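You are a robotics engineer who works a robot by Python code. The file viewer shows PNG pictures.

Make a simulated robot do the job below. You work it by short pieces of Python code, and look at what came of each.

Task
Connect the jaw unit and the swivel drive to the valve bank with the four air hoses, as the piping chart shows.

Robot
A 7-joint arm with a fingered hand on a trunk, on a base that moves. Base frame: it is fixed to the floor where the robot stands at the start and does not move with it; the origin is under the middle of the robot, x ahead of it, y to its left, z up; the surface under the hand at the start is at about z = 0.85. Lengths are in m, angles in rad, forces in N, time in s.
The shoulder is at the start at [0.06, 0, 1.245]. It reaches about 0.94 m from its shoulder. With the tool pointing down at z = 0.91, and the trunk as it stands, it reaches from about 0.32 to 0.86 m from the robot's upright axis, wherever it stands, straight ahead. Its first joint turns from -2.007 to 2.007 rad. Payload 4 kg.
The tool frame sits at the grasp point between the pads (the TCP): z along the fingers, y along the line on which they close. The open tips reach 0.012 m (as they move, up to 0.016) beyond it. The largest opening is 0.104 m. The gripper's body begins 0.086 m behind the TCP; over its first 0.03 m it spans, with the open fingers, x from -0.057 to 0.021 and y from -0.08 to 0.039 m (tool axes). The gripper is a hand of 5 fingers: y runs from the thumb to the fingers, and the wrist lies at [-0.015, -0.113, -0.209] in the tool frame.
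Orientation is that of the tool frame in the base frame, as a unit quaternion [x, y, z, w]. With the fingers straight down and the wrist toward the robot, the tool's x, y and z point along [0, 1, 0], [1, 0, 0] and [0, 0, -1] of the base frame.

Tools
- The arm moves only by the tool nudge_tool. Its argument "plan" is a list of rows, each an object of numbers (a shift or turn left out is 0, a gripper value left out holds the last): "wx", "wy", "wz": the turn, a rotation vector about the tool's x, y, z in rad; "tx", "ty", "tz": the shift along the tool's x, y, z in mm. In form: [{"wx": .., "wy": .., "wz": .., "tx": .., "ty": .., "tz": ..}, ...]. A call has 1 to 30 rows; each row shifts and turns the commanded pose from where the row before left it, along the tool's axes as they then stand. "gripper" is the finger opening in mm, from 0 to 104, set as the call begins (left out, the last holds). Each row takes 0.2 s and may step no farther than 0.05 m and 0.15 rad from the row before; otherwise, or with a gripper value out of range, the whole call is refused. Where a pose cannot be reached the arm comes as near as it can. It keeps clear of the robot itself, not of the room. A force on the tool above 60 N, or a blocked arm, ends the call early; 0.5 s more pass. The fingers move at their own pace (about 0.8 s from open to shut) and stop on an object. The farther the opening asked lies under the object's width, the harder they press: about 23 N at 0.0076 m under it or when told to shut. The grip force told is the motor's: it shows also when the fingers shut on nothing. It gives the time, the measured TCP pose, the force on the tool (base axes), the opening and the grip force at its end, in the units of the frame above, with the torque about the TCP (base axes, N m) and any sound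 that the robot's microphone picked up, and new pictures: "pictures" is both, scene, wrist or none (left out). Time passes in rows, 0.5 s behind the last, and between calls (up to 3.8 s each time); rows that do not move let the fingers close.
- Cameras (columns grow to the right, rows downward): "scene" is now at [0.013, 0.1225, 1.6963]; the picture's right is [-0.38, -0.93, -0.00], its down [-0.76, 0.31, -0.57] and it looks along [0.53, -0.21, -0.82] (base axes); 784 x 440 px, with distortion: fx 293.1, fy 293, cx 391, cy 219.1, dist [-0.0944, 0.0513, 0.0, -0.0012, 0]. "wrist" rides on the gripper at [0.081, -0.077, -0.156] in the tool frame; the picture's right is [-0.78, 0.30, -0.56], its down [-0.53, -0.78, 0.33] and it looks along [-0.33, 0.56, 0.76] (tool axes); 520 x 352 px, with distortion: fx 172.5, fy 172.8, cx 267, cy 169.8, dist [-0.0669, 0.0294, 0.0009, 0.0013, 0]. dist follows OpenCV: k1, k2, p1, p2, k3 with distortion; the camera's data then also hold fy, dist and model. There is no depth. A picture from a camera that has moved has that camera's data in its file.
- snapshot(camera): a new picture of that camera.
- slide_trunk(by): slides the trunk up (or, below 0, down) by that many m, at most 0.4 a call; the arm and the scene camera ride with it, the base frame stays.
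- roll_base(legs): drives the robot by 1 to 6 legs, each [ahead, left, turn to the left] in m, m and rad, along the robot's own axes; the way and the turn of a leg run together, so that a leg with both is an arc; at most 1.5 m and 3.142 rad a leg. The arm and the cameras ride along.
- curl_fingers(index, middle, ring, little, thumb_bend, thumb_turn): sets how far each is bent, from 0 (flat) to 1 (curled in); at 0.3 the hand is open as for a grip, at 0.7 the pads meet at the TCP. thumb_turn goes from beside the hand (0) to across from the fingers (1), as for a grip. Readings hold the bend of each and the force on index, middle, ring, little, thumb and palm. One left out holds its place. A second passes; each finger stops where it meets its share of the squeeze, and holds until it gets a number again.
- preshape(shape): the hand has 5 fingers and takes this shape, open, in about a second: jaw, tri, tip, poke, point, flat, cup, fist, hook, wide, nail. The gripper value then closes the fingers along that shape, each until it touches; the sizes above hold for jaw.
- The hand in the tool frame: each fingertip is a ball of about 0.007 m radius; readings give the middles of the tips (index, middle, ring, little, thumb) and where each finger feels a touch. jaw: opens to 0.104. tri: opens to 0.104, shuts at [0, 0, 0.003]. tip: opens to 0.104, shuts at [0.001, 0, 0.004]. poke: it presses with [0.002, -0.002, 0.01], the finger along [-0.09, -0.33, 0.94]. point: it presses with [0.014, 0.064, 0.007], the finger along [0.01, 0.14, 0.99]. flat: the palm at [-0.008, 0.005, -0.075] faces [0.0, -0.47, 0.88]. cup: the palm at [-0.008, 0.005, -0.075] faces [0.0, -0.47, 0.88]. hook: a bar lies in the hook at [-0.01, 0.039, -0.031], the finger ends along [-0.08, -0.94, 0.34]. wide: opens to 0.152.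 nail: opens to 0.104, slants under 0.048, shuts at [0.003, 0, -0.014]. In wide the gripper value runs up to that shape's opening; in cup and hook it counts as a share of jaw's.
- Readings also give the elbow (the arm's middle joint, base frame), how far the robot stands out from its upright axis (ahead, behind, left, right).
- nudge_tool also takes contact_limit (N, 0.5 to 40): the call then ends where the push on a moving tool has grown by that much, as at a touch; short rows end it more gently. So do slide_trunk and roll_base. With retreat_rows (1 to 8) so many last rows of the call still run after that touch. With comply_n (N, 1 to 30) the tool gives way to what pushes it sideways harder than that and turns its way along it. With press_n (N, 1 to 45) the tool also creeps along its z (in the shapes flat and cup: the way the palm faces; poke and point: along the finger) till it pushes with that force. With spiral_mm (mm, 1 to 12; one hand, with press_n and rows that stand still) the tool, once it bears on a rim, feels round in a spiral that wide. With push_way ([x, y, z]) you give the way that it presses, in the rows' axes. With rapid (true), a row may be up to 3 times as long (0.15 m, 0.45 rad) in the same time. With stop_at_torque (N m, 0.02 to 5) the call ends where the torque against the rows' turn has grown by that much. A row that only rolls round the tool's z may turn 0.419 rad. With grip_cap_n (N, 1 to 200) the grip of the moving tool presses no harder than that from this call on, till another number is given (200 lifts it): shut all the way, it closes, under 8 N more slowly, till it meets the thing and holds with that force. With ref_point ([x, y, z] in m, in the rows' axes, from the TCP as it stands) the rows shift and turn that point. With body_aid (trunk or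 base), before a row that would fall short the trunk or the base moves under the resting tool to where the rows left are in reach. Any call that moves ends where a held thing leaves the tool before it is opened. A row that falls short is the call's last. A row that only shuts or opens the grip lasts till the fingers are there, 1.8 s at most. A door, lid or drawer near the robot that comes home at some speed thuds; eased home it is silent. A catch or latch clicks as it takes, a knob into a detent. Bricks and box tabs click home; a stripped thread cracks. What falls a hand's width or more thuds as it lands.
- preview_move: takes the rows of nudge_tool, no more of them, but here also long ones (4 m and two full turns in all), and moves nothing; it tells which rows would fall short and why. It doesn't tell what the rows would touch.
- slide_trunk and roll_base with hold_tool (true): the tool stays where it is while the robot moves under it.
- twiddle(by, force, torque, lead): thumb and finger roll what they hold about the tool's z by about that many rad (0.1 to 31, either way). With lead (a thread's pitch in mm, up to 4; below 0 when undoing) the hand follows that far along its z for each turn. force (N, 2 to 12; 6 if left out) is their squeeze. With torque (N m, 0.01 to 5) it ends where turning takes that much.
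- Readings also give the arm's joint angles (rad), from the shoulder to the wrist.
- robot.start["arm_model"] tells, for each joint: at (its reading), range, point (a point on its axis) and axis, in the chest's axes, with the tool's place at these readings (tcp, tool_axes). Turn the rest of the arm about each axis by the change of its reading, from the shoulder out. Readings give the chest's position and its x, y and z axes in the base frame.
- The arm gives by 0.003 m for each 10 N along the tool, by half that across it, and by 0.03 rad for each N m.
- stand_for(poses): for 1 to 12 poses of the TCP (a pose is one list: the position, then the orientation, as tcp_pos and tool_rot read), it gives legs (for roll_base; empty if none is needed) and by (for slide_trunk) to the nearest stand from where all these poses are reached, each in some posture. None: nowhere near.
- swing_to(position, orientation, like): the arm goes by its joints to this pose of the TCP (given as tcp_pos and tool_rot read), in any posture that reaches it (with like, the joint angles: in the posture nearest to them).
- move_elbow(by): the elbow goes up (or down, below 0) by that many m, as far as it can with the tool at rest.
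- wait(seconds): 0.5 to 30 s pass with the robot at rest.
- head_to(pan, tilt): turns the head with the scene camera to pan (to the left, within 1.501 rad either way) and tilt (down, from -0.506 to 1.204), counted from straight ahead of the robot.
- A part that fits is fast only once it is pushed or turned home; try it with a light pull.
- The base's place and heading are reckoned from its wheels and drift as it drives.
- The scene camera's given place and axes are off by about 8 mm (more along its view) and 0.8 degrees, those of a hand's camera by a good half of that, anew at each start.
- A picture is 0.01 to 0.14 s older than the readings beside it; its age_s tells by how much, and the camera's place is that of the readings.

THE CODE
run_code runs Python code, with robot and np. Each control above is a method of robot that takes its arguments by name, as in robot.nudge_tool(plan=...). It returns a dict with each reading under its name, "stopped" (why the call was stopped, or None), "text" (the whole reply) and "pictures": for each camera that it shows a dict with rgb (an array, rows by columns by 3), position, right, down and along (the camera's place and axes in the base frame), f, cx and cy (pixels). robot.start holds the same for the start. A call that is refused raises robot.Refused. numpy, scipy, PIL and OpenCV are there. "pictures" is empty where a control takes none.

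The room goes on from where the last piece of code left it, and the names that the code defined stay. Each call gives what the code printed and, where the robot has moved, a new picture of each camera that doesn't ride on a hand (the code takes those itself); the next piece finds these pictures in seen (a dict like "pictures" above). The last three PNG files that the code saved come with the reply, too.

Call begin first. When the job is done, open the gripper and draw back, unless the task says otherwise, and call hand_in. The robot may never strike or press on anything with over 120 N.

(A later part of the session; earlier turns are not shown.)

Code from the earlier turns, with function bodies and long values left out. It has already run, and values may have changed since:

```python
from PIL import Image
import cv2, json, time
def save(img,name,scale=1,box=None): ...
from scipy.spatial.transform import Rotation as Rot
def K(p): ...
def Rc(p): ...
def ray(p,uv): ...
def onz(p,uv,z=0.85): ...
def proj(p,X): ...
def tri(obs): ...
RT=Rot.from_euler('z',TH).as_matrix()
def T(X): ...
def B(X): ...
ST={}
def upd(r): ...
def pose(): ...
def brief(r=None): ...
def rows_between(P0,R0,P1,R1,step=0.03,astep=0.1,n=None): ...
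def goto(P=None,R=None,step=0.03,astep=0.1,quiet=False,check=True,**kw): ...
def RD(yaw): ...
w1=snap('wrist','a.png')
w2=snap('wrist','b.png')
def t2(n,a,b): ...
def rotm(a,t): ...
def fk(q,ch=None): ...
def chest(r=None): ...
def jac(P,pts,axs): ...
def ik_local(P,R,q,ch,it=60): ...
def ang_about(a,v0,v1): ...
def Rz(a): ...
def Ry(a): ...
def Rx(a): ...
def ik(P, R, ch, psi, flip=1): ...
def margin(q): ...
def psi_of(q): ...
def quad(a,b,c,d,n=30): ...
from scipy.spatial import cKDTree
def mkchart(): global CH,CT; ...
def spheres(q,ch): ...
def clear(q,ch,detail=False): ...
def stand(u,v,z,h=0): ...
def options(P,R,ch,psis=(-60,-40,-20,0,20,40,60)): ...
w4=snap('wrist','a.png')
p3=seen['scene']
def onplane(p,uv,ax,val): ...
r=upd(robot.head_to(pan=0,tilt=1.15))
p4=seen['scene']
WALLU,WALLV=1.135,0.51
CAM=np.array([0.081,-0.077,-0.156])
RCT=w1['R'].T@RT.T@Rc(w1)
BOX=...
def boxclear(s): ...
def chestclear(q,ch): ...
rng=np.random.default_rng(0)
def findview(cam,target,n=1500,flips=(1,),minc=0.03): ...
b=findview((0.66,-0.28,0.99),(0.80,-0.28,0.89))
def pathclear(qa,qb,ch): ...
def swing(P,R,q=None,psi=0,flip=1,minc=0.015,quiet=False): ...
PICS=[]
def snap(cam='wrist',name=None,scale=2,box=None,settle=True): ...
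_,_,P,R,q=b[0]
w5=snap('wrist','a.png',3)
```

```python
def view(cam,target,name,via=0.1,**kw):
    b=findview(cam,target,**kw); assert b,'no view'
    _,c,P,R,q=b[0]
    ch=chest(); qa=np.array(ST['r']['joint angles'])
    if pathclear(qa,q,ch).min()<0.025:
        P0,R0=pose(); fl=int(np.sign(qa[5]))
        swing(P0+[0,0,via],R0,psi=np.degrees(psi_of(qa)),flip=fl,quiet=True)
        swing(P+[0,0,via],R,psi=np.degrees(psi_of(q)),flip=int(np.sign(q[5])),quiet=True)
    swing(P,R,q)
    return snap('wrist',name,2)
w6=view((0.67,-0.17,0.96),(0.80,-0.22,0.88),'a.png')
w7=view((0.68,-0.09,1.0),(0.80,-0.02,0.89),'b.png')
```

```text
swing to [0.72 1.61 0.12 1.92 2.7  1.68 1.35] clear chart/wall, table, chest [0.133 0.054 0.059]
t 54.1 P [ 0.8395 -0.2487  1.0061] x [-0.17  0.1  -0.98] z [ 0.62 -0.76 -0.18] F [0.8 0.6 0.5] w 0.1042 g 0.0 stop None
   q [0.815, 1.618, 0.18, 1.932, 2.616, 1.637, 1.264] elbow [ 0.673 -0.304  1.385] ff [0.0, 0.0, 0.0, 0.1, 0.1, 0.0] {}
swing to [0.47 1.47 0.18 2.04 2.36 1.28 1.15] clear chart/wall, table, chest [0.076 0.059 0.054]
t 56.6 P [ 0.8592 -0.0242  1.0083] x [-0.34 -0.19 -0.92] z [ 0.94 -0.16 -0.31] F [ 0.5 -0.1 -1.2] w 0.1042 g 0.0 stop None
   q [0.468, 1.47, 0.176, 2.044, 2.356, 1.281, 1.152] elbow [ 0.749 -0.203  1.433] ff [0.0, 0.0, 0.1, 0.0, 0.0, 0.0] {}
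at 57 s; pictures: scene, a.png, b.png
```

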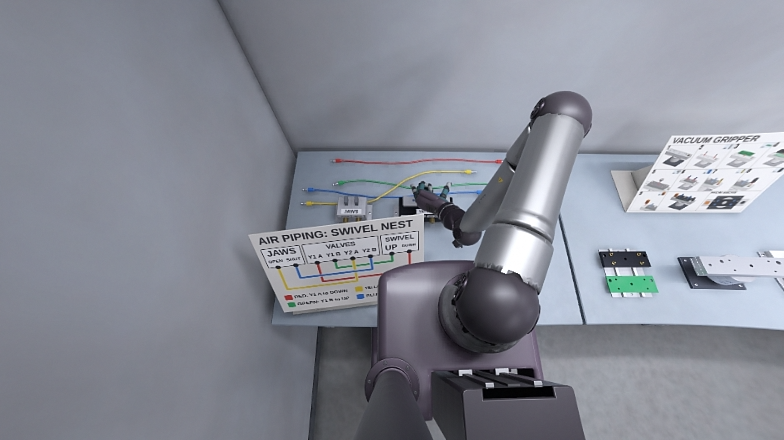

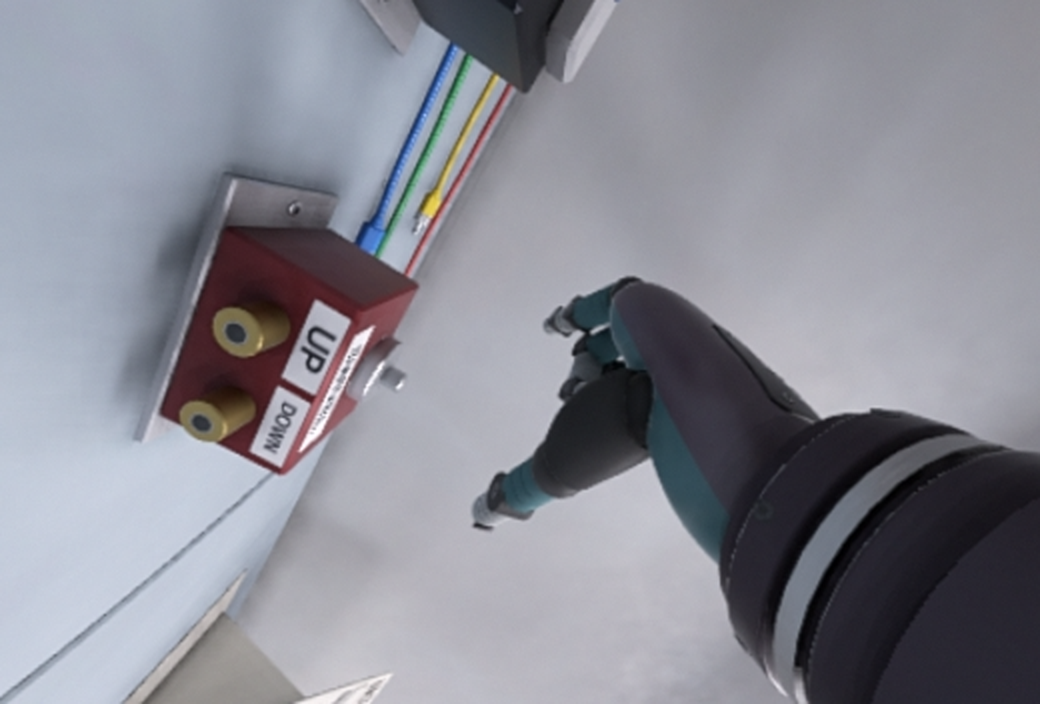

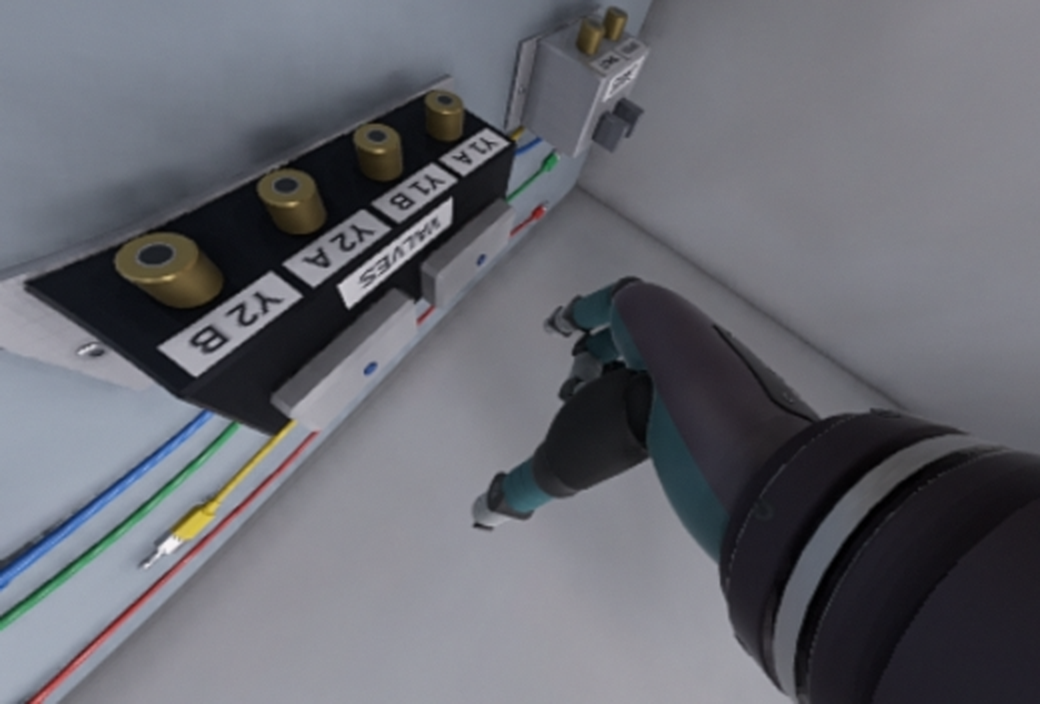

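```python
save(w7['rgb'],'c.png',10,(55,220,145,300))
w8=view((0.92,-0.12,1.08),(0.65,0.15,1.0),'a.png',via=0.2)
```

```text
swing to [0.42 1.29 0.17 1.49 0.23 1.22 1.11] clear chart/wall, table, chest [0.075 0.044 0.097]
t 60.6 P [ 0.7648 -0.014   1.0429] x [ 0.79  0.19 -0.58] z [-0.34  0.93 -0.15] F [ 0.  -0.5  0.2] w 0.1042 g 0.1 stop None
   q [0.393, 1.288, 0.14, 1.496, 0.267, 1.22, 1.084] elbow [ 0.749 -0.176  1.498] ff [0.0, 0.1, 0.0, 0.0, 0.1, 0.1] {}
at 61 s; pictures: scene, c.png, a.png
```

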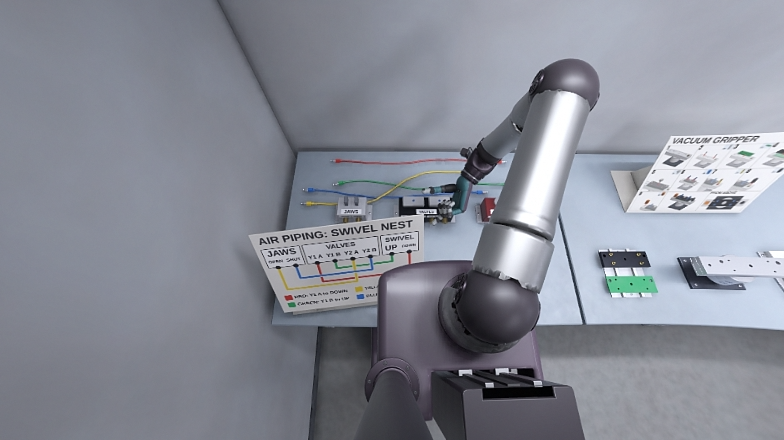

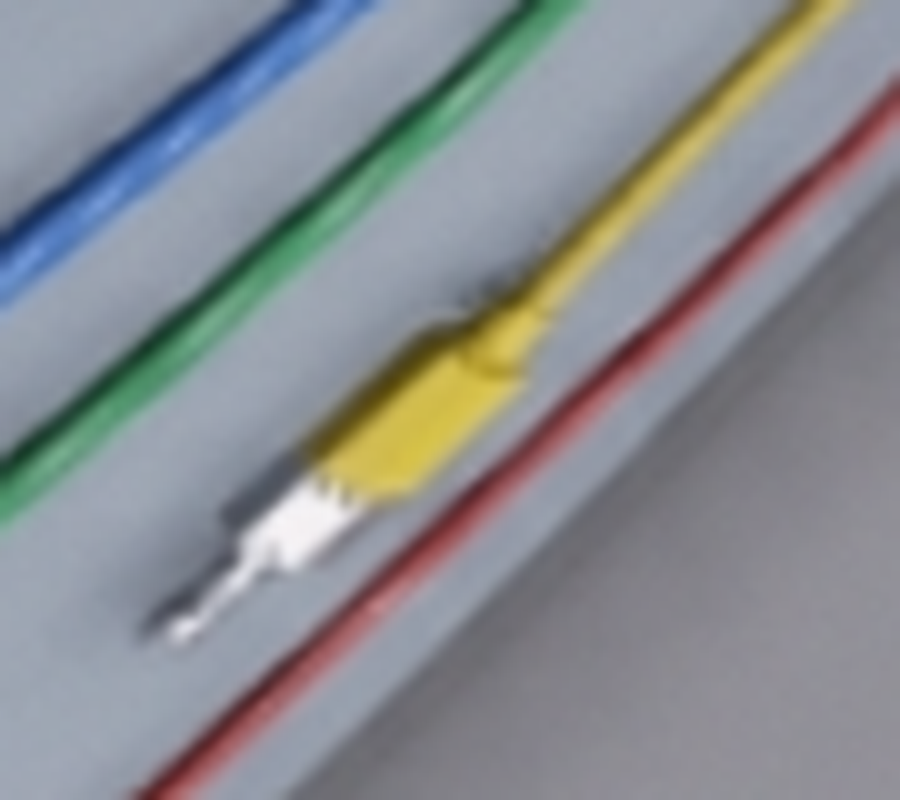

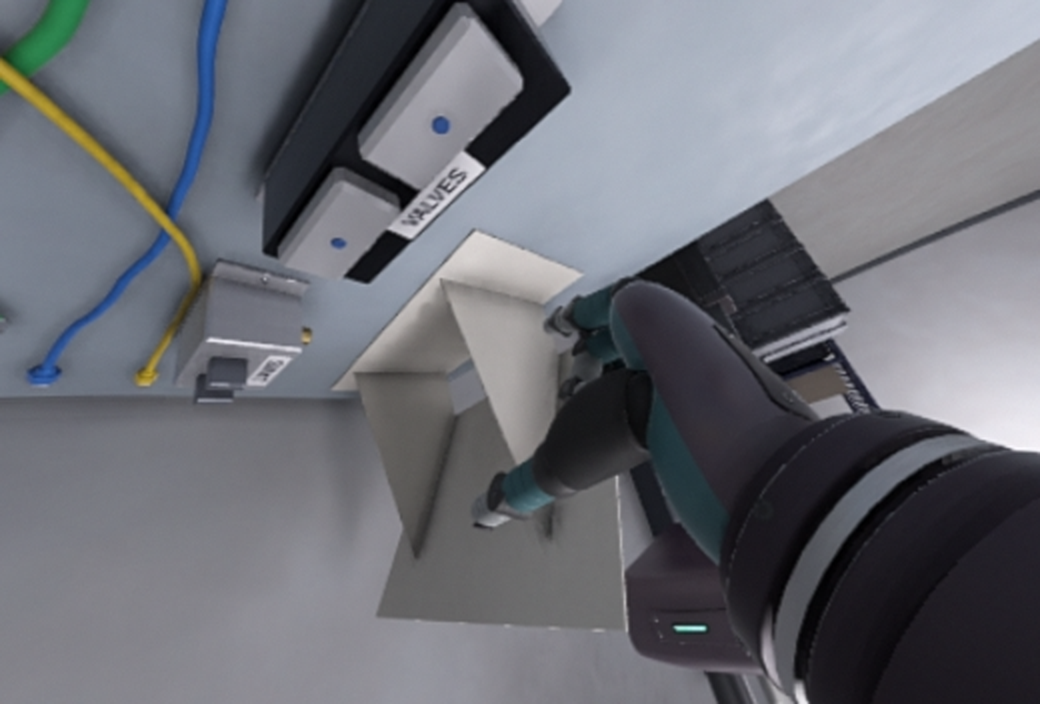

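```python
w9=view((0.98,0.12,1.15),(0.65,0.22,1.02),'a.png',via=0.2)
```

```text
swing to [0.12 1.31 0.43 1.27 0.11 1.38 1.04] clear chart/wall, table, chest [0.122 0.08  0.142]
t 62.5 P [0.7972 0.1493 1.1003] x [ 0.64  0.68 -0.35] z [-0.74  0.68 -0.03] F [-0.2 -0.1 -0.4] w 0.1042 g 0.1 stop None
   q [0.106, 1.312, 0.401, 1.271, 0.131, 1.382, 1.025] elbow [ 0.773 -0.082  1.492] ff [0.0, 0.1, 0.1, 0.0, 0.0, 0.0] {}
at 63 s; pictures: scene, a.png
```

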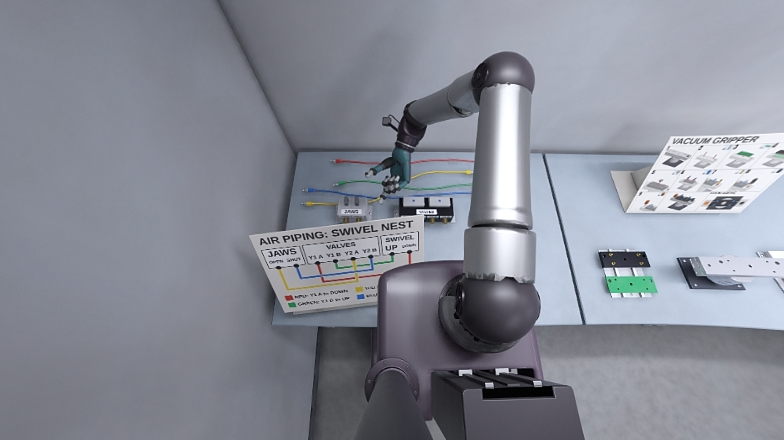

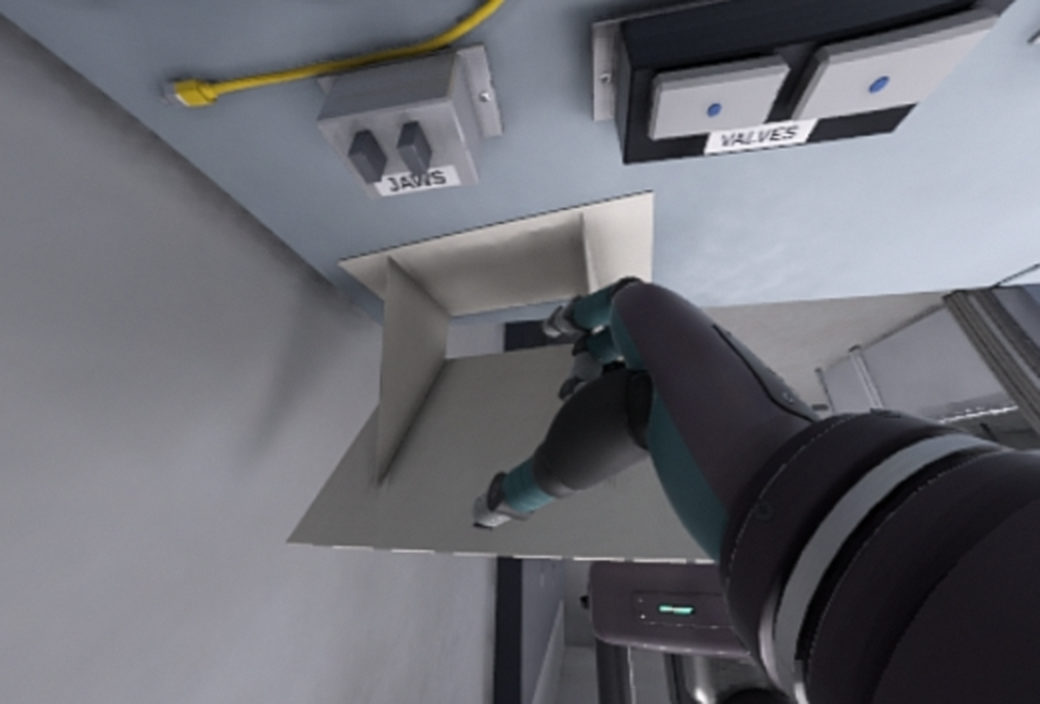

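```python
def tt(n,*obs):
    X,e=tri([(p,(np.array(uv,float)+.5)/s_-.5) for p,uv,s_ in obs]); print(n,T(X),np.round(e,1).ravel()); return T(X)
tt('TL',(w8,(377,616),2),(w9,(287,541),2),(p4,(249,235),1))
tt('TR',(w8,(628,631),2),(p4,(423,215),1))
tt('footBL',(w8,(332,388),2),(w9,(338,261),2))
tt('footBR',(w8,(474,230),2),(w9,(653,191),2))
tt('ribL foot',(w8,(354,373),2),(w9,(389,257),2))
tt('ribL top',(w8,(417,557),2),(w9,(380,483),2))
tt('ribR foot',(w8,(441,280),2),(w9,(583,213),2))
tt('jawtop FR',(w8,(302,348),2),(w9,(479,183),2))
tt('jawtop BR',(w8,(209,340),2),(w9,(449,98),2))
tt('valve top FL',(w8,(367,282),2),(w9,(624,164),2))
tt('valve top FR',(w8,(570,91),2),(w9,(892,133),2),(w7,(188,399),2))
tt('valve dot',(w8,(441,125),2),(w9,(878,85),2),(w7,(370,368),2))
tt('valve dot',(w8,(338,242),2),(w9,(714,109),2),(w7,(481,260),2))
tt('yl',(w8,(147,377),2),(w9,(195,93),2))
tt('UP',(w5,(515,227),3),(w6,(234,332),2))
tt('DOWN',(w5,(404,364),3),(w6,(201,424),2))
for uv in [(155,256),(286,185),(377,136),(443,100)]: print(onplane(w7,np.array(uv)/2-.25,2,0.876))
```

```text
TL [0.6218 0.4434 1.1885] [-1.3  1.5 -1.4  0.8  1.4  2.4]
TR [0.6843 0.0224 1.1856] [-1.3  0.8  0.6  0.4]
footBL [0.6477 0.4497 0.8418] [ 0.1  0.1 -0.1 -0.2]
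footBR [0.7056 0.0318 0.8512] [ 0.4  0.4 -0.  -0.5]
ribL foot [0.6518 0.3667 0.8504] [ 0.2  0.2 -0.1 -0.3]
ribL top [0.5972 0.3589 1.1285] [ 0.2  0.3 -0.1 -0.5]
ribR foot [0.6866 0.1072 0.8535] [ 0.  0. -0. -0.]
jawtop FR [0.7937 0.1936 0.9114] [ 0.7  0.5 -0.1 -0.9]
jawtop BR [0.861  0.1933 0.9126] [-0.3 -0.1  0.1  0.3]
valve top FL [0.794  0.0766 0.9131] [ 0.8  0.8  0.  -1.1]
valve top FR [ 0.7951 -0.1091  0.9194] [ 0.5  2.3  1.8 -1.7 -0.8 -1.1]
valve dot [ 0.8401 -0.0628  0.9347] [ 1.3  0.4  1.7 -1.5  0.9 -1.2]
valve dot [0.8423 0.0254 0.9344] [ 0.1  0.3  2.6 -1.9  1.2 -2.1]
yl [0.8677 0.414  0.85  ] [-0.1 -0.   0.1  0.1]
UP [ 0.7835 -0.258   0.8849] [ 0.4  0.2 -0.5 -0. ]
DOWN [ 0.7828 -0.3024  0.8852] [ 0.9  0.4 -1.   0.1]
[ 0.7912 -0.0843  0.876 ]
[ 0.7916 -0.0361  0.876 ]
[0.7925 0.012  0.876 ]
[0.7926 0.0588 0.876 ]
at 63 s; pictures: none, as the robot has not moved
```

```python
def mkchart():
    global CH,CT
    CH=np.vstack([quad((0.627,0.446,1.198),(0.685,0.024,1.198),(0.535,0.004,0.935),(0.478,0.42,0.935),60),
      quad((0.692,0.107,0.855),(0.55,0.087,0.855),(0.545,0.087,0.94),(0.642,0.10,1.13)),
      quad((0.657,0.367,0.855),(0.515,0.347,0.855),(0.51,0.347,0.94),(0.605,0.36,1.13))])
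    CT=cKDTree(CH)
mkchart()
BOX=[((0.78,0.17,0.85),(0.875,0.315,0.945)),((0.78,-0.115,0.85),(0.88,0.085,0.937)),((0.78,-0.335,0.85),(0.875,-0.225,0.94))]
for cam in [(0.70,0.2,1.02),(0.69,0.2,1.05),(0.71,0.17,1.0)]:
    b=findview(cam,(0.80,0.245,0.895),n=3000); print(cam,b)
```

```text
(0.7, 0.2, 1.02) []
(0.69, 0.2, 1.05) [(np.float64(-0.9384039958261218), np.float64(0.03228288782691599), array([0.8233, 0.3199, 0.9815]), array([[-0.7214, -0.2959,  0.6261],
       [-0.2437,  0.9548,  0.1705],
       [-0.6483, -0.0296, -0.7609]]), array([-0.1694,  1.406 ,  0.523 ,  1.7435,  2.73  ,  0.5622,  1.5517]))]
(0.71, 0.17, 1.0) [(np.float64(-0.9577927005153226), np.float64(0.030725161407128096), array([0.8589, 0.2904, 0.9871]), array([[-0.6094, -0.2388,  0.756 ],
       [-0.0038,  0.9544,  0.2984],
       [-0.7929,  0.179 , -0.5825]]), array([-0.1618,  1.488 ,  0.3411,  1.7203,  2.4399,  1.0103,  1.808 ]))]
at 63 s; pictures: none, as the robot has not moved
```

```python
def allclear(q,ch): 
    s=spheres(q,ch); dc=CT.query(s[:,:3])[0]-s[:,3]; dw=np.minimum(WALLU-s[:,0],WALLV-s[:,1])-s[:,3]
    l=(s[6:,:3]-ch[0])@ch[1]
    cc=(np.linalg.norm(np.maximum(0,np.maximum(np.array([-0.2,-0.15,-0.2])-l,l-np.array([0.16,0.17,-0.1]))),axis=1)-s[6:,3]).min()
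    return min(dc.min(),dw.min(),boxclear(s),cc)
def segok(qa,qb,ch,c):
    n=max(3,int(np.abs(qb-qa).max()/0.08)); ss=np.linspace(0,1,n+1)[1:]
    return all(allclear(qa+(qb-qa)*s_,ch)>c for s_ in ss[np.argsort(np.abs(ss-.5))])
def route(qb,c=0.035,n=300):
    ch=chest();qa=np.array(ST['r']['joint angles'])
    c=min(c,allclear(qa,ch)-0.003,allclear(qb,ch)-0.003)
    if segok(qa,qb,ch,c): return [qb]
    best=None
    for k in range(n):
        m=qa+(qb-qa)*rng.uniform(0.1,0.9)+rng.normal(0,0.35,7)*[1,1,1,1,1,1,0.5]
        if margin(m)<0.1 or allclear(m,ch)<c+0.03: continue
        L=np.linalg.norm(m-qa)+np.linalg.norm(qb-m)
        if best and L>best[0]: continue
        if segok(qa,m,ch,c) and segok(m,qb,ch,c): best=(L,m)
    assert best,'no route'
    return [best[1],qb]
def gojoint(P,R,q,c=0.035,quiet=False):
    way=route(q,c)
    for m in way[:-1]:
        p_,r_,_,_=fk(m,chest()); r=swing(p_,r_,m,minc=0.0,quiet=True); assert not r['stopped']
    return swing(P,R,q,minc=-0.002,quiet=quiet)
_,c,P,R,q=b[0]
Pa=P+[0.07,-0.05,0.06]; qa_=ik(Pa,R,chest(),psi_of(q),1); print(qa_,allclear(qa_,chest()))
gojoint(Pa,R,qa_); w10=snap('wrist','a.png')
print(clear(np.array(ST['r']['joint angles']),chest(),True))
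```

```text
[0.0485 1.3335 0.3965 1.7208 2.2061 0.8304 1.9716] 0.07751758132369163
swing to [0.05 1.33 0.4  1.72 2.21 0.83 1.97] clear chart/wall, table, chest [0.078 0.092 0.145]
t 66.4 P [0.9291 0.2407 1.0457] x [-0.61 -0.   -0.79] z [ 0.76  0.29 -0.58] F [ 0.2  0.4 -0.6] w 0.1042 g 0.0 stop None
   q [0.087, 1.356, 0.445, 1.719, 2.197, 0.792, 1.929] elbow [ 0.777 -0.079  1.48 ] ff [0.0, 0.0, 0.0, 0.1, 0.1, 0.0] {}
(np.float64(0.077), 21, np.float64(0.199), 33)
at 67 s; pictures: scene, a.png
```

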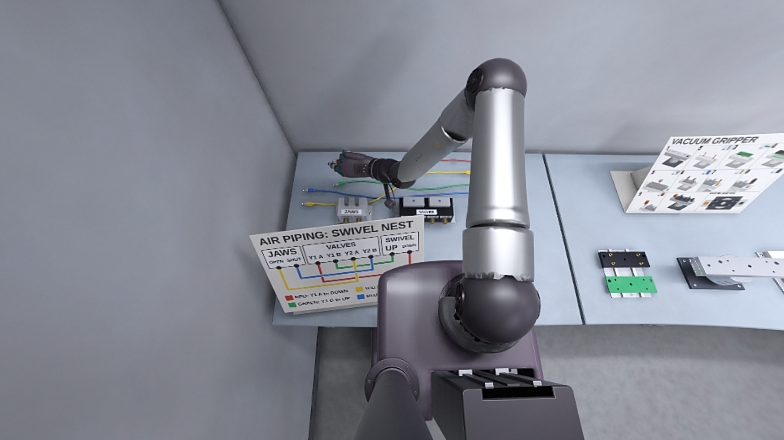

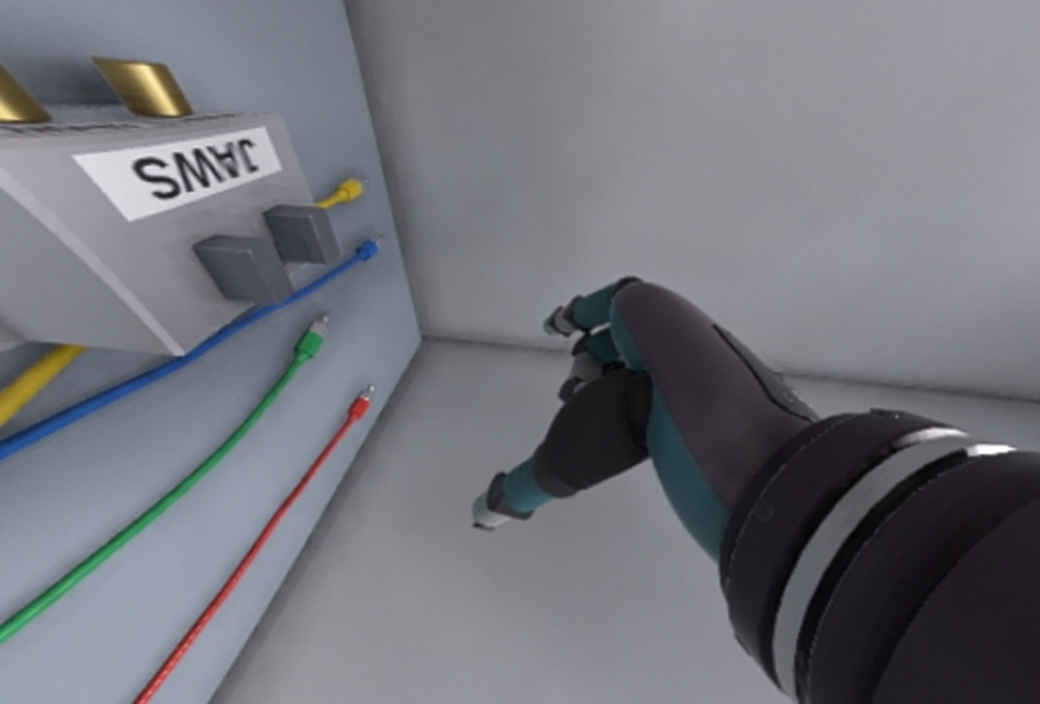

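```python
def qnow(): return np.array(ST['r']['joint angles'])
def predict(P,R,n=8,show=True):
    P0,R0=pose();q=qnow();ch=chest();rv=Rot.from_matrix(R0.T@R).as_rotvec();cs=[];ms=[]
    for s_ in np.linspace(0,1,n+1)[1:]:
        q,e=ik_local(P0+(np.array(P)-P0)*s_,R0@Rot.from_rotvec(rv*s_).as_matrix(),q,ch)
        cs.append(clear(q,ch)); ms.append(margin(q) if e<1e-3 else -9)
    if show: print('predict clear %.3f margin %.2f'%(min(cs),min(ms)),q.round(2),clear(q,ch,True))
    return min(cs),min(ms)
Pb=Pa+(P-Pa)*0.5; predict(Pb,R); goto(Pb,R,step=0.01,contact_limit=5); print(clear(qnow(),chest(),True))
w11=snap('wrist','a.png')
Pb=Pa+(P-Pa)*0.85; c_,m_=predict(Pb,R)
if c_>0.03: goto(Pb,R,step=0.01,contact_limit=5); print(clear(qnow(),chest(),True))
w12=snap('wrist','b.png')
```

```text
predict clear 0.051 margin 0.56 [0.02 1.44 0.44 1.73 2.3  0.86 1.8 ] (np.float64(0.051), 20, np.float64(0.219), 30)
t 69.4 P [0.8936 0.2655 1.019 ] x [-0.61 -0.   -0.79] z [ 0.76  0.3  -0.58] F [0.3 0.3 0.2] w 0.1042 g 0.1 stop None
   q [0.021, 1.422, 0.443, 1.745, 2.311, 0.866, 1.81] elbow [ 0.782 -0.056  1.45 ] ff [0.0, 0.0, 0.0, 0.0, 0.0, 0.1] {"joints allow a turn about the tool's z of": [1.222, -5.411]}
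(np.float64(0.051), 20, np.float64(0.219), 30)
predict clear 0.037 margin 0.49 [-0.03  1.49  0.45  1.74  2.38  0.91  1.73] (np.float64(0.037), 20, np.float64(0.202), 30)
t 72.5 P [0.8685 0.2829 0.9972] x [-0.61 -0.01 -0.79] z [ 0.75  0.3  -0.59] F [-0.7  0.  -0.2] w 0.1042 g 0.0 stop None
   q [-0.028, 1.492, 0.45, 1.74, 2.384, 0.906, 1.721] elbow [ 0.787 -0.039  1.427] ff [0.1, 0.0, 0.1, 0.1, 0.0, 0.0] {"joints allow a turn about the tool's z of": [1.047, -4.712]}
(np.float64(0.036), 20, np.float64(0.202), 30)
at 73 s; pictures: scene, a.png, b.png
```

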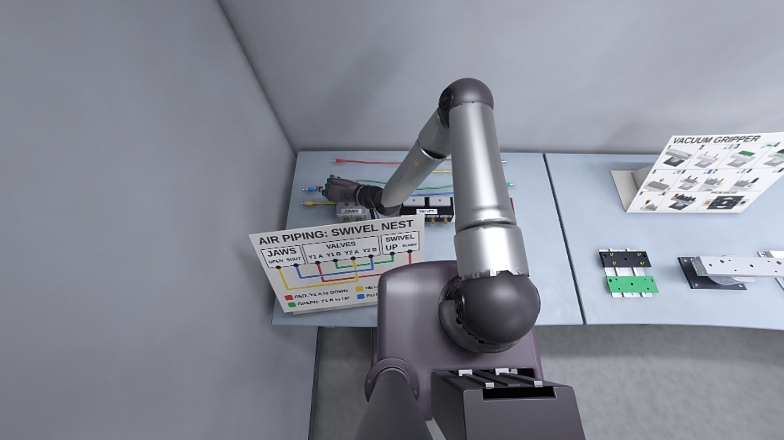

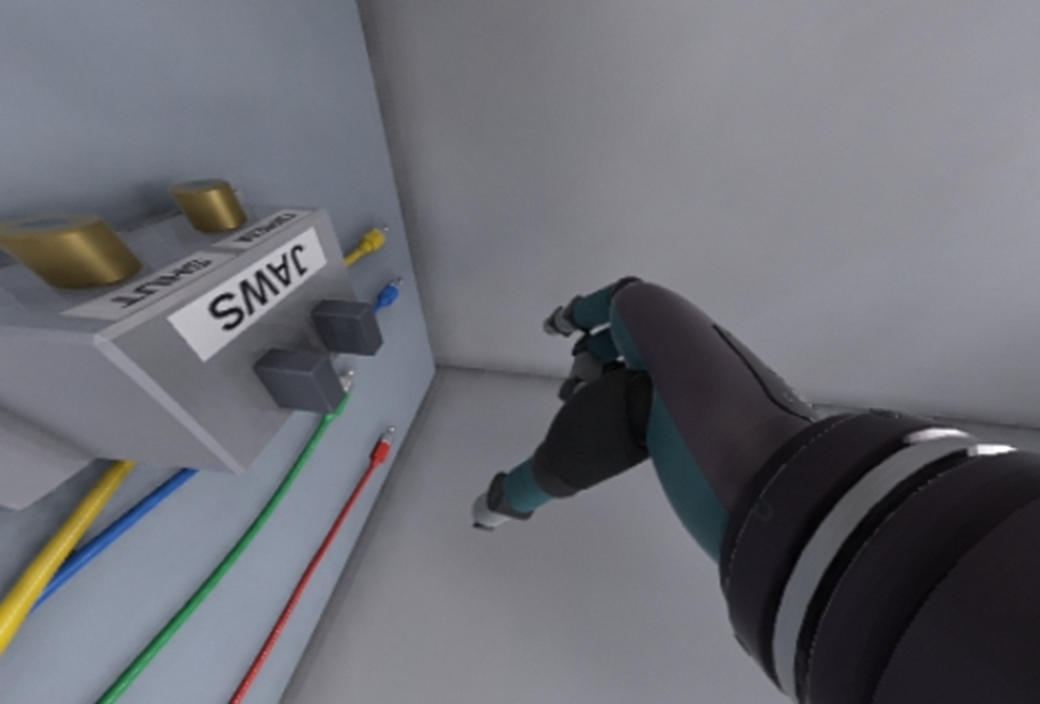

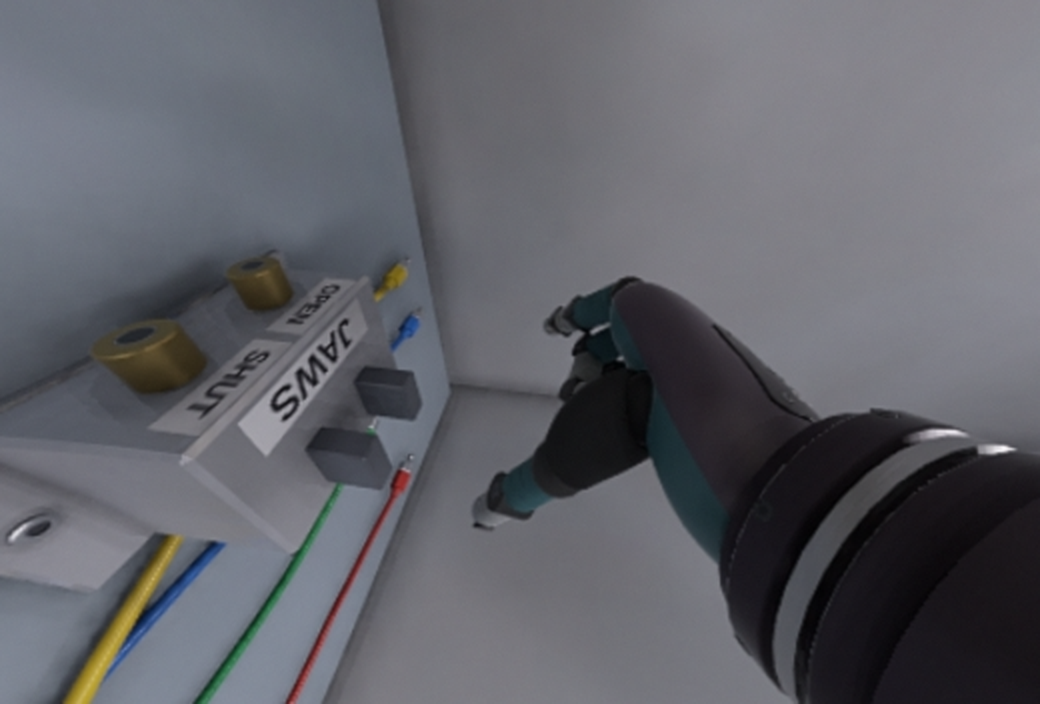

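```python
goto(Pa,R,step=0.015)
CAL=[]
def calview(P,R,psi=10):
    P=np.array(P);best=None
    for fl in (1,-1):
        for ps in (psi,psi+20,psi-20):
            q=ik(P,R,chest(),np.radians(ps),fl)
            if q is None or margin(q)<0.1 or allclear(q,chest())<0.035: continue
            cost=np.abs(q-qnow()).sum()+abs(ps-psi)*0.02
            if best is None or cost<best[0]: best=(cost,q)
    if best is None: print('skip',P); return
    gojoint(P,R,best[1],quiet=True); p=snap(); CAL.append(p); print(p['id'],p['P'],qnow())
    return p
for P_,R_ in [((0.86,0.0,1.0),RD(180)),((0.90,-0.12,1.0),RD(135)),((0.88,-0.17,1.0),RD(90)),((0.80,-0.2,1.0),RD(45)),((0.76,-0.2,1.0),RD(0)),((0.76,-0.12,1.02),RD(-45)),((0.76,0.0,1.02),RD(-90)),((0.78,0.12,1.0),RD(0)@Ry(-0.2))]:
    calview(P_,R_)
def sheet(ps,name,cols=3,scale=1):
    ims=[p['rgb'] if isinstance(p,dict) else p for p in ps]
    while len(ims)%cols: ims.append(np.zeros_like(ims[0]))
    save(np.vstack([np.hstack(ims[i:i+cols]) for i in range(0,len(ims),cols)]),name,scale)
sheet(CAL,'a.png')
```

```text
t 74.7 P [0.929  0.2387 1.0497] x [-0.61 -0.   -0.79] z [ 0.76  0.3  -0.58] F [-0.4  0.1  0.4] w 0.1042 g 0.0 stop None
   q [0.098, 1.36, 0.449, 1.717, 2.185, 0.792, 1.936] elbow [ 0.774 -0.08   1.478] ff [0.0, 0.1, 0.0, 0.0, 0.0, 0.0] {"joints allow a turn about the tool's z of": [1.396, -3.316]}
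8 [ 0.8603 -0.0003  0.9988] [ 0.284  1.185  0.169  1.621  0.836  0.66  -2.527]
9 [ 0.8997 -0.1197  0.9994] [ 0.571  1.176  0.216  1.684  1.375  0.422 -2.599]
10 [ 0.8798 -0.1698  1.0009] [ 0.159  1.147 -0.258  1.908  2.553  0.654 -2.716]
11 [ 0.8001 -0.2003  0.9991] [ 0.447  1.126  0.143  2.115  0.494 -0.787 -0.11 ]
12 [ 0.7601 -0.2001  1.    ] [ 0.291  1.124  0.162  2.044  1.367 -0.792 -0.009]
13 [ 0.759  -0.1195  1.0195] [ 0.141  1.103  0.218  1.819  2.33  -0.942 -0.049]
14 [0.7598 0.0011 1.0199] [ 0.271  1.229  0.529  1.653  2.651 -1.084  0.51 ]
15 [0.7795 0.1208 0.9995] [-0.515  1.216  0.173  1.527  2.494 -1.087 -0.497]
at 101 s; pictures: scene, a.png
```

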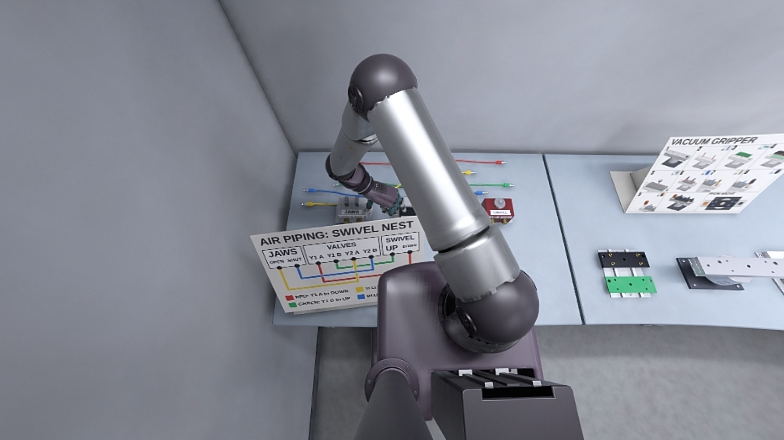

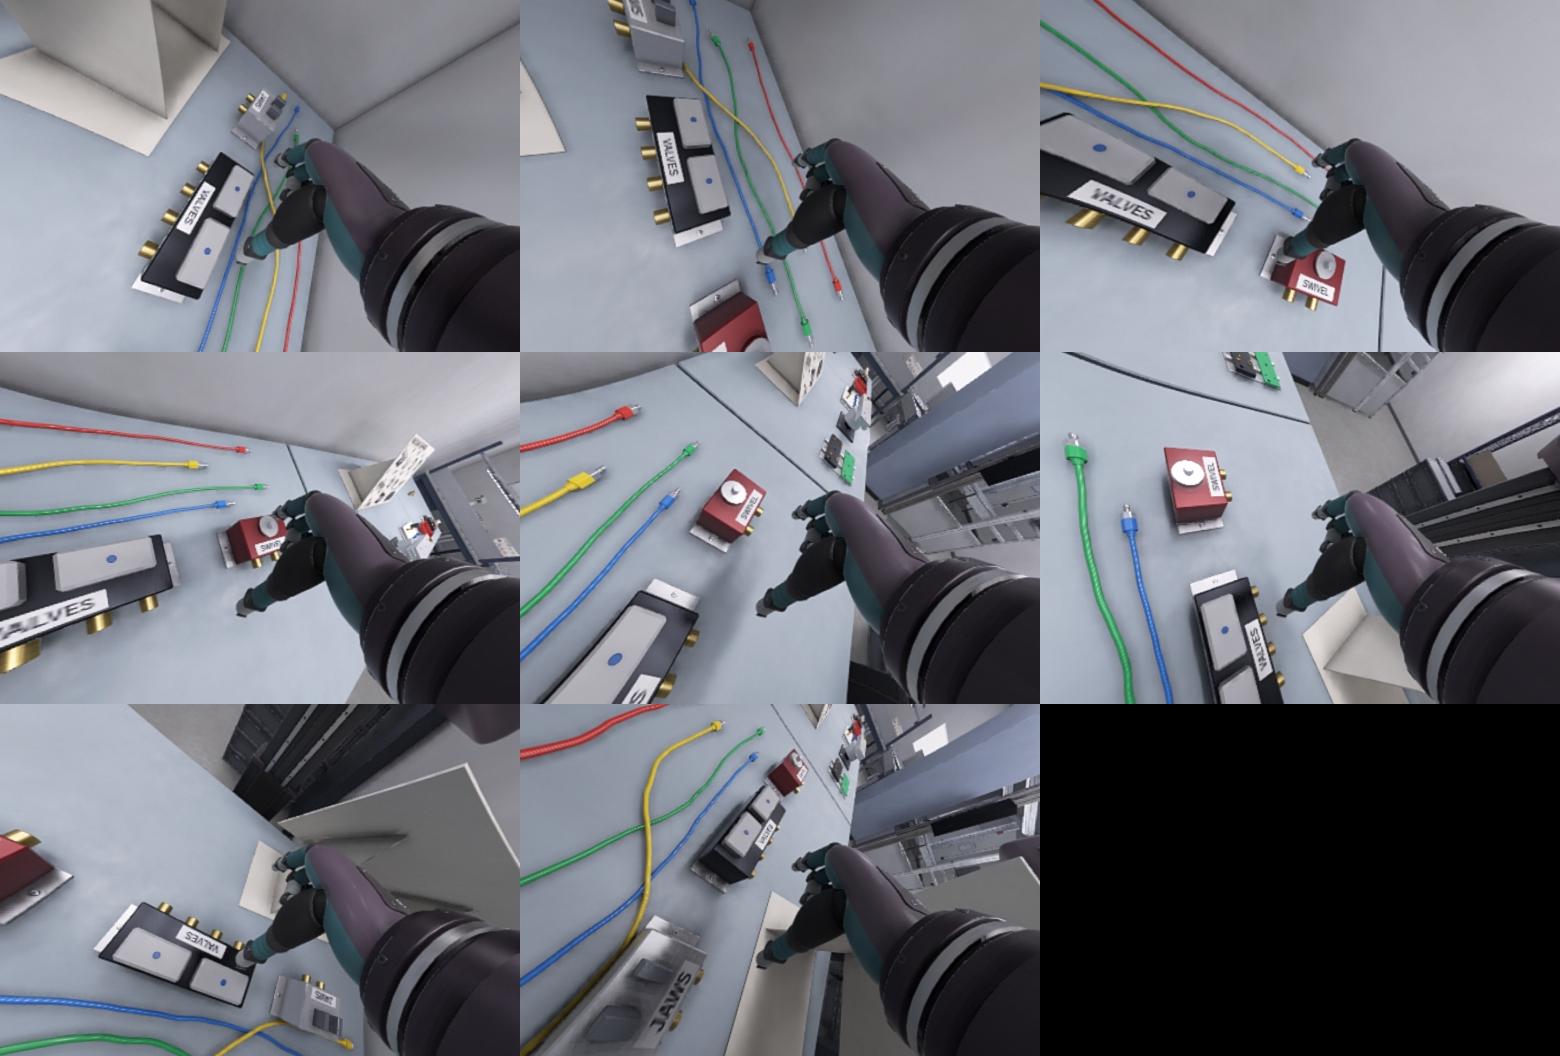

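```python
from scipy.optimize import least_squares
from scipy import ndimage as ndi
def bluedot(p,uv,rad=11):
    im=p['rgb'].astype(float);x,y=np.round(uv).astype(int)
    if not(rad<=x<520-rad and rad<=y<352-rad): return None
    c=im[y-rad:y+rad+1,x-rad:x+rad+1]; s=c[...,2]-c[...,0]
    s=s-np.median(s); lab,n=ndi.label(s>max(20,s.max()*0.4))
    best=None
    for i in range(1,n+1):
        m=ndi.binary_dilation(lab==i); 
        if (lab==i)[0].any() or (lab==i)[-1].any() or (lab==i)[:,0].any() or (lab==i)[:,-1].any(): continue
        cy,cx=ndi.center_of_mass(np.clip(s,0,None)*m); d=np.hypot(cx-rad,cy-rad)
        if best is None or d<best[0]: best=(d,np.array([x-rad+cx,y-rad+cy]))
    return None if best is None else best[1]
def darkdot(p,uv,rad=7):
    im=p['rgb'].astype(float);x,y=np.round(uv).astype(int)
    c=im[y-rad:y+rad+1,x-rad:x+rad+1]; s=c[...,0]-c[...,2]   # brass is high, hole+ring low
    m=s<(s.min()+np.percentile(s,90))/2; lab,n=ndi.label(m); m=lab==lab[rad,rad]
    cy,cx=ndi.center_of_mass(m); return np.array([x-rad+cx,y-rad+cy])
OBS=[];PT={'d1':np.array([0.8423,0.0254,0.932]),'d2':np.array([0.8401,-0.0628,0.932])}
for p in PICS:
    for n in ('d1','d2'):
        if (B(PT[n])-p['position'])@p['along']<0.03: continue
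        uv=proj(p,B(PT[n]))[0]; g=bluedot(p,uv)
        if g is not None: OBS.append((p['id'],n,g)); print(p['id'],n,g.round(1),(g-uv).round(1))
def add(p,n,uv,s_=2): OBS.append((p['id'],n,(np.array(uv,float)+.5)/s_-.5))
add(w5,'UP',(515,227),3);add(w6,'UP',(234,332));add(w5,'DOWN',(404,364),3);add(w6,'DOWN',(201,424))
PT['UP']=np.array([0.78,-0.258,0.88]);PT['DOWN']=np.array([0.78,-0.302,0.88])
for p,uv in [(w8,(474,230)),(w9,(653,191))]: add(p,'foot',uv)
add(PICS[8],'foot',(149,155),1);add(PICS[9],'foot',(566-520,151),1);add(PICS[13],'foot',(1304-1040,636-352),1);add(PICS[14],'foot',(257,841-704),1);add(PICS[15],'foot',(772-520,892-704),1)
PT['foot']=np.array([0.7056,0.0318,0.852])
def corr(p,x):
    q=dict(p);R=Rc(p);R2=R@Rot.from_rotvec(x[3:6]).as_matrix();q['position']=p['position']+R@x[:3]
    q['right'],q['down'],q['along']=R2.T;return q
def BA(OBS,PT):
    names=list(PT);x0=np.r_[np.zeros(6),np.concatenate([PT[n] for n in names])]
    def f(x):
        cs={i:corr(PICS[i],x) for i in set(o[0] for o in OBS)}
        return np.r_[np.concatenate([proj(cs[i],B(x[6+3*names.index(n):9+3*names.index(n)]))[0]-uv for i,n,uv in OBS]),x[:3]/0.01,x[3:6]/0.02]
    s=least_squares(f,x0,loss='soft_l1',f_scale=0.7,x_scale=0.01); 
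    cov=np.linalg.inv(s.jac.T@s.jac)*0.25
    return s.x[:6],{n:s.x[6+3*i:9+3*i] for i,n in enumerate(names)},s.fun[:-6].reshape(-1,2),np.sqrt(np.diag(cov))
XC,PT2,res,sd=BA(OBS,PT);print(XC,sd[:6]);print(PT2)
for o,e in zip(OBS,res): print(o[0],o[1],e.round(1),end=' | ')
```

```text
2 d1 [240.4 129.8] [0.6 3.4]
2 d2 [184.8 184.2] [1.4 3.4]
3 d1 [169.  121.3] [0.3 1.9]
3 d2 [220.2  62.4] [-0.9  1.7]
4 d1 [356.9  54.4] [-1.9  3.2]
4 d2 [439.  42.] [-0.3  2.6]
8 d1 [236.9 188.4] [ 1.  -0.2]
8 d2 [206.9 250.8] [1.8 0.8]
9 d1 [173.  118.9] [ 2.8 -0.8]
9 d2 [188.7 180.7] [ 3.8 -0.8]
10 d2 [150.7 194. ] [ 5.6 -5.2]
13 d2 [184.7 277.7] [-3.  -3.7]
14 d1 [222.9 278. ] [-2.5 -1.5]
14 d2 [156.  250.7] [-3.7 -1. ]
15 d1 [226.1 127.8] [-0.5 -2.1]
15 d2 [247.9  96.7] [-0.5 -2.6]
[ 0.0039  0.0022 -0.0055  0.0065 -0.0066 -0.0039] [0.0006 0.0009 0.0003 0.0032 0.0021 0.002 ]
{'d1': array([0.8441, 0.0244, 0.9357]), 'd2': array([ 0.8434, -0.0653,  0.9362]), 'UP': array([ 0.7792, -0.2577,  0.8864]), 'DOWN': array([ 0.7787, -0.3029,  0.8868]), 'foot': array([0.7086, 0.0301, 0.8526])}
2 d1 [0.  0.2] | 2 d2 [0.7 0.3] | 3 d1 [-0.1 -0.1] | 3 d2 [-0.5 -0.2] | 4 d1 [-0.  -0.4] | 4 d2 [ 0.1 -0.8] | 8 d1 [-0.1 -0.2] | 8 d2 [-0.3 -0.6] | 9 d1 [0.3 0.5] | 9 d2 [ 0.2 -0.1] | 10 d2 [-0.   0.6] | 13 d2 [-0.4 -0.4] | 14 d1 [ 0.9 -0. ] | 14 d2 [ 0.5 -0.5] | 15 d1 [0.8 0.3] | 15 d2 [0.8 0.6] | 0 UP [0.1 0.1] | 1 UP [-0.1 -0. ] | 0 DOWN [0.5 0.2] | 1 DOWN [-0.6 -0. ] | 3 foot [-0.1  0.8] | 4 foot [-0.2  0.2] | 8 foot [-0.1  0.5] | 9 foot [-0.4 -0.6] | 13 foot [-1.4 -0.6] | 14 foot [-17.   64.6] | 15 foot [-0.1 -0. ] |
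at 101 s; pictures: none, as the robot has not moved
```

```python
OBS=[o for o in OBS if not(o[0]==14 and o[1]=='foot')]
XC,PT2,res,sd=BA(OBS,PT);print(XC,PT2)
def C(p): return corr(p,XC)
def pj(p,X): return proj(C(p),np.atleast_2d(X)@RT.T)
def on(p,uv,ax,val,s_=1,off=(0,0)): return onplane(C(p),(np.array(uv,float)+.5)/s_-.5+off,ax,val)
def t3(*obs):
    X,e=tri([(C(p),np.array(uv,float)) for p,uv in obs]); return T(X),np.round(e,1).ravel()
PORT={'UP':PT2['UP'],'DOWN':PT2['DOWN']}
for n,p,uv in [('Y2B',w7,(155,256)),('Y2A',w7,(286,185)),('Y1B',w7,(377,136)),('Y1A',w7,(443,100)),('SHUT',w12,(135,335)),('OPEN',w12,(253,265))]:
    PORT[n]=on(p,uv,2,0.8865,2); print(n,PORT[n])
def overlay(p,pts=(),lines=(),scale=4,box=None):
    box=box or (0,0,520,352); im=np.array(Image.fromarray(p['rgb']).crop(box).resize(((box[2]-box[0])*scale,(box[3]-box[1])*scale),Image.BICUBIC))
    f=lambda X:((pj(p,X)-box[:2]+.5)*scale-.5)
    for X in pts:
        uv=f(X)[0]
        if np.abs(uv).max()<1e4: cv2.drawMarker(im,tuple(int(round(a)) for a in uv),(255,0,255),cv2.MARKER_CROSS,7,1)
    for L in lines:
        L=np.array(L)
        if ((L@RT.T-p['position'])@p['along']).min()<0.02: continue
        uv=f(L)
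        if np.abs(uv).max()<1e4: cv2.polylines(im,[np.round(uv*16).astype(np.int32)],False,(0,255,255),1,cv2.LINE_AA,4)
    return im
def ring(c,r,ax=np.array([1.,0,0])):
    a=np.cross(ax,[0,0.1,1.]);a/=np.linalg.norm(a);b=np.cross(ax,a);t=np.linspace(0,2*np.pi,33)[:,None]
    return c+r*(np.cos(t)*a+np.sin(t)*b)
def portlines(names=None): return [ring(PORT[n]+[d,0,0],r) for n in (names or PORT) for d,r in((0,0.01),(0.018,0.01),(0,0.004))]
save(overlay(PICS[8],lines=portlines(),scale=5,box=(110,70,310,290)),'a.png')
save(overlay(PICS[14],lines=portlines(),scale=5,box=(130,170,350,310)),'b.png')
save(overlay(w7,lines=portlines(),scale=4,box=(30,0,340,180)),'c.png')
```

```text
[ 0.0037  0.0025 -0.0054  0.0076 -0.0055 -0.0039] {'d1': array([0.8441, 0.0243, 0.9358]), 'd2': array([ 0.8434, -0.0653,  0.9364]), 'UP': array([ 0.7793, -0.2579,  0.8864]), 'DOWN': array([ 0.7788, -0.303 ,  0.8868]), 'foot': array([0.7091, 0.0298, 0.8525])}
Y2B [ 0.7802 -0.0876  0.8865]
Y2A [ 0.7801 -0.042   0.8865]
Y1B [0.7805 0.0031 0.8865]
Y1A [0.7802 0.0468 0.8865]
SHUT [0.7824 0.2162 0.8865]
OPEN [0.7826 0.2616 0.8865]
at 101 s; pictures: a.png, b.png, c.png
```

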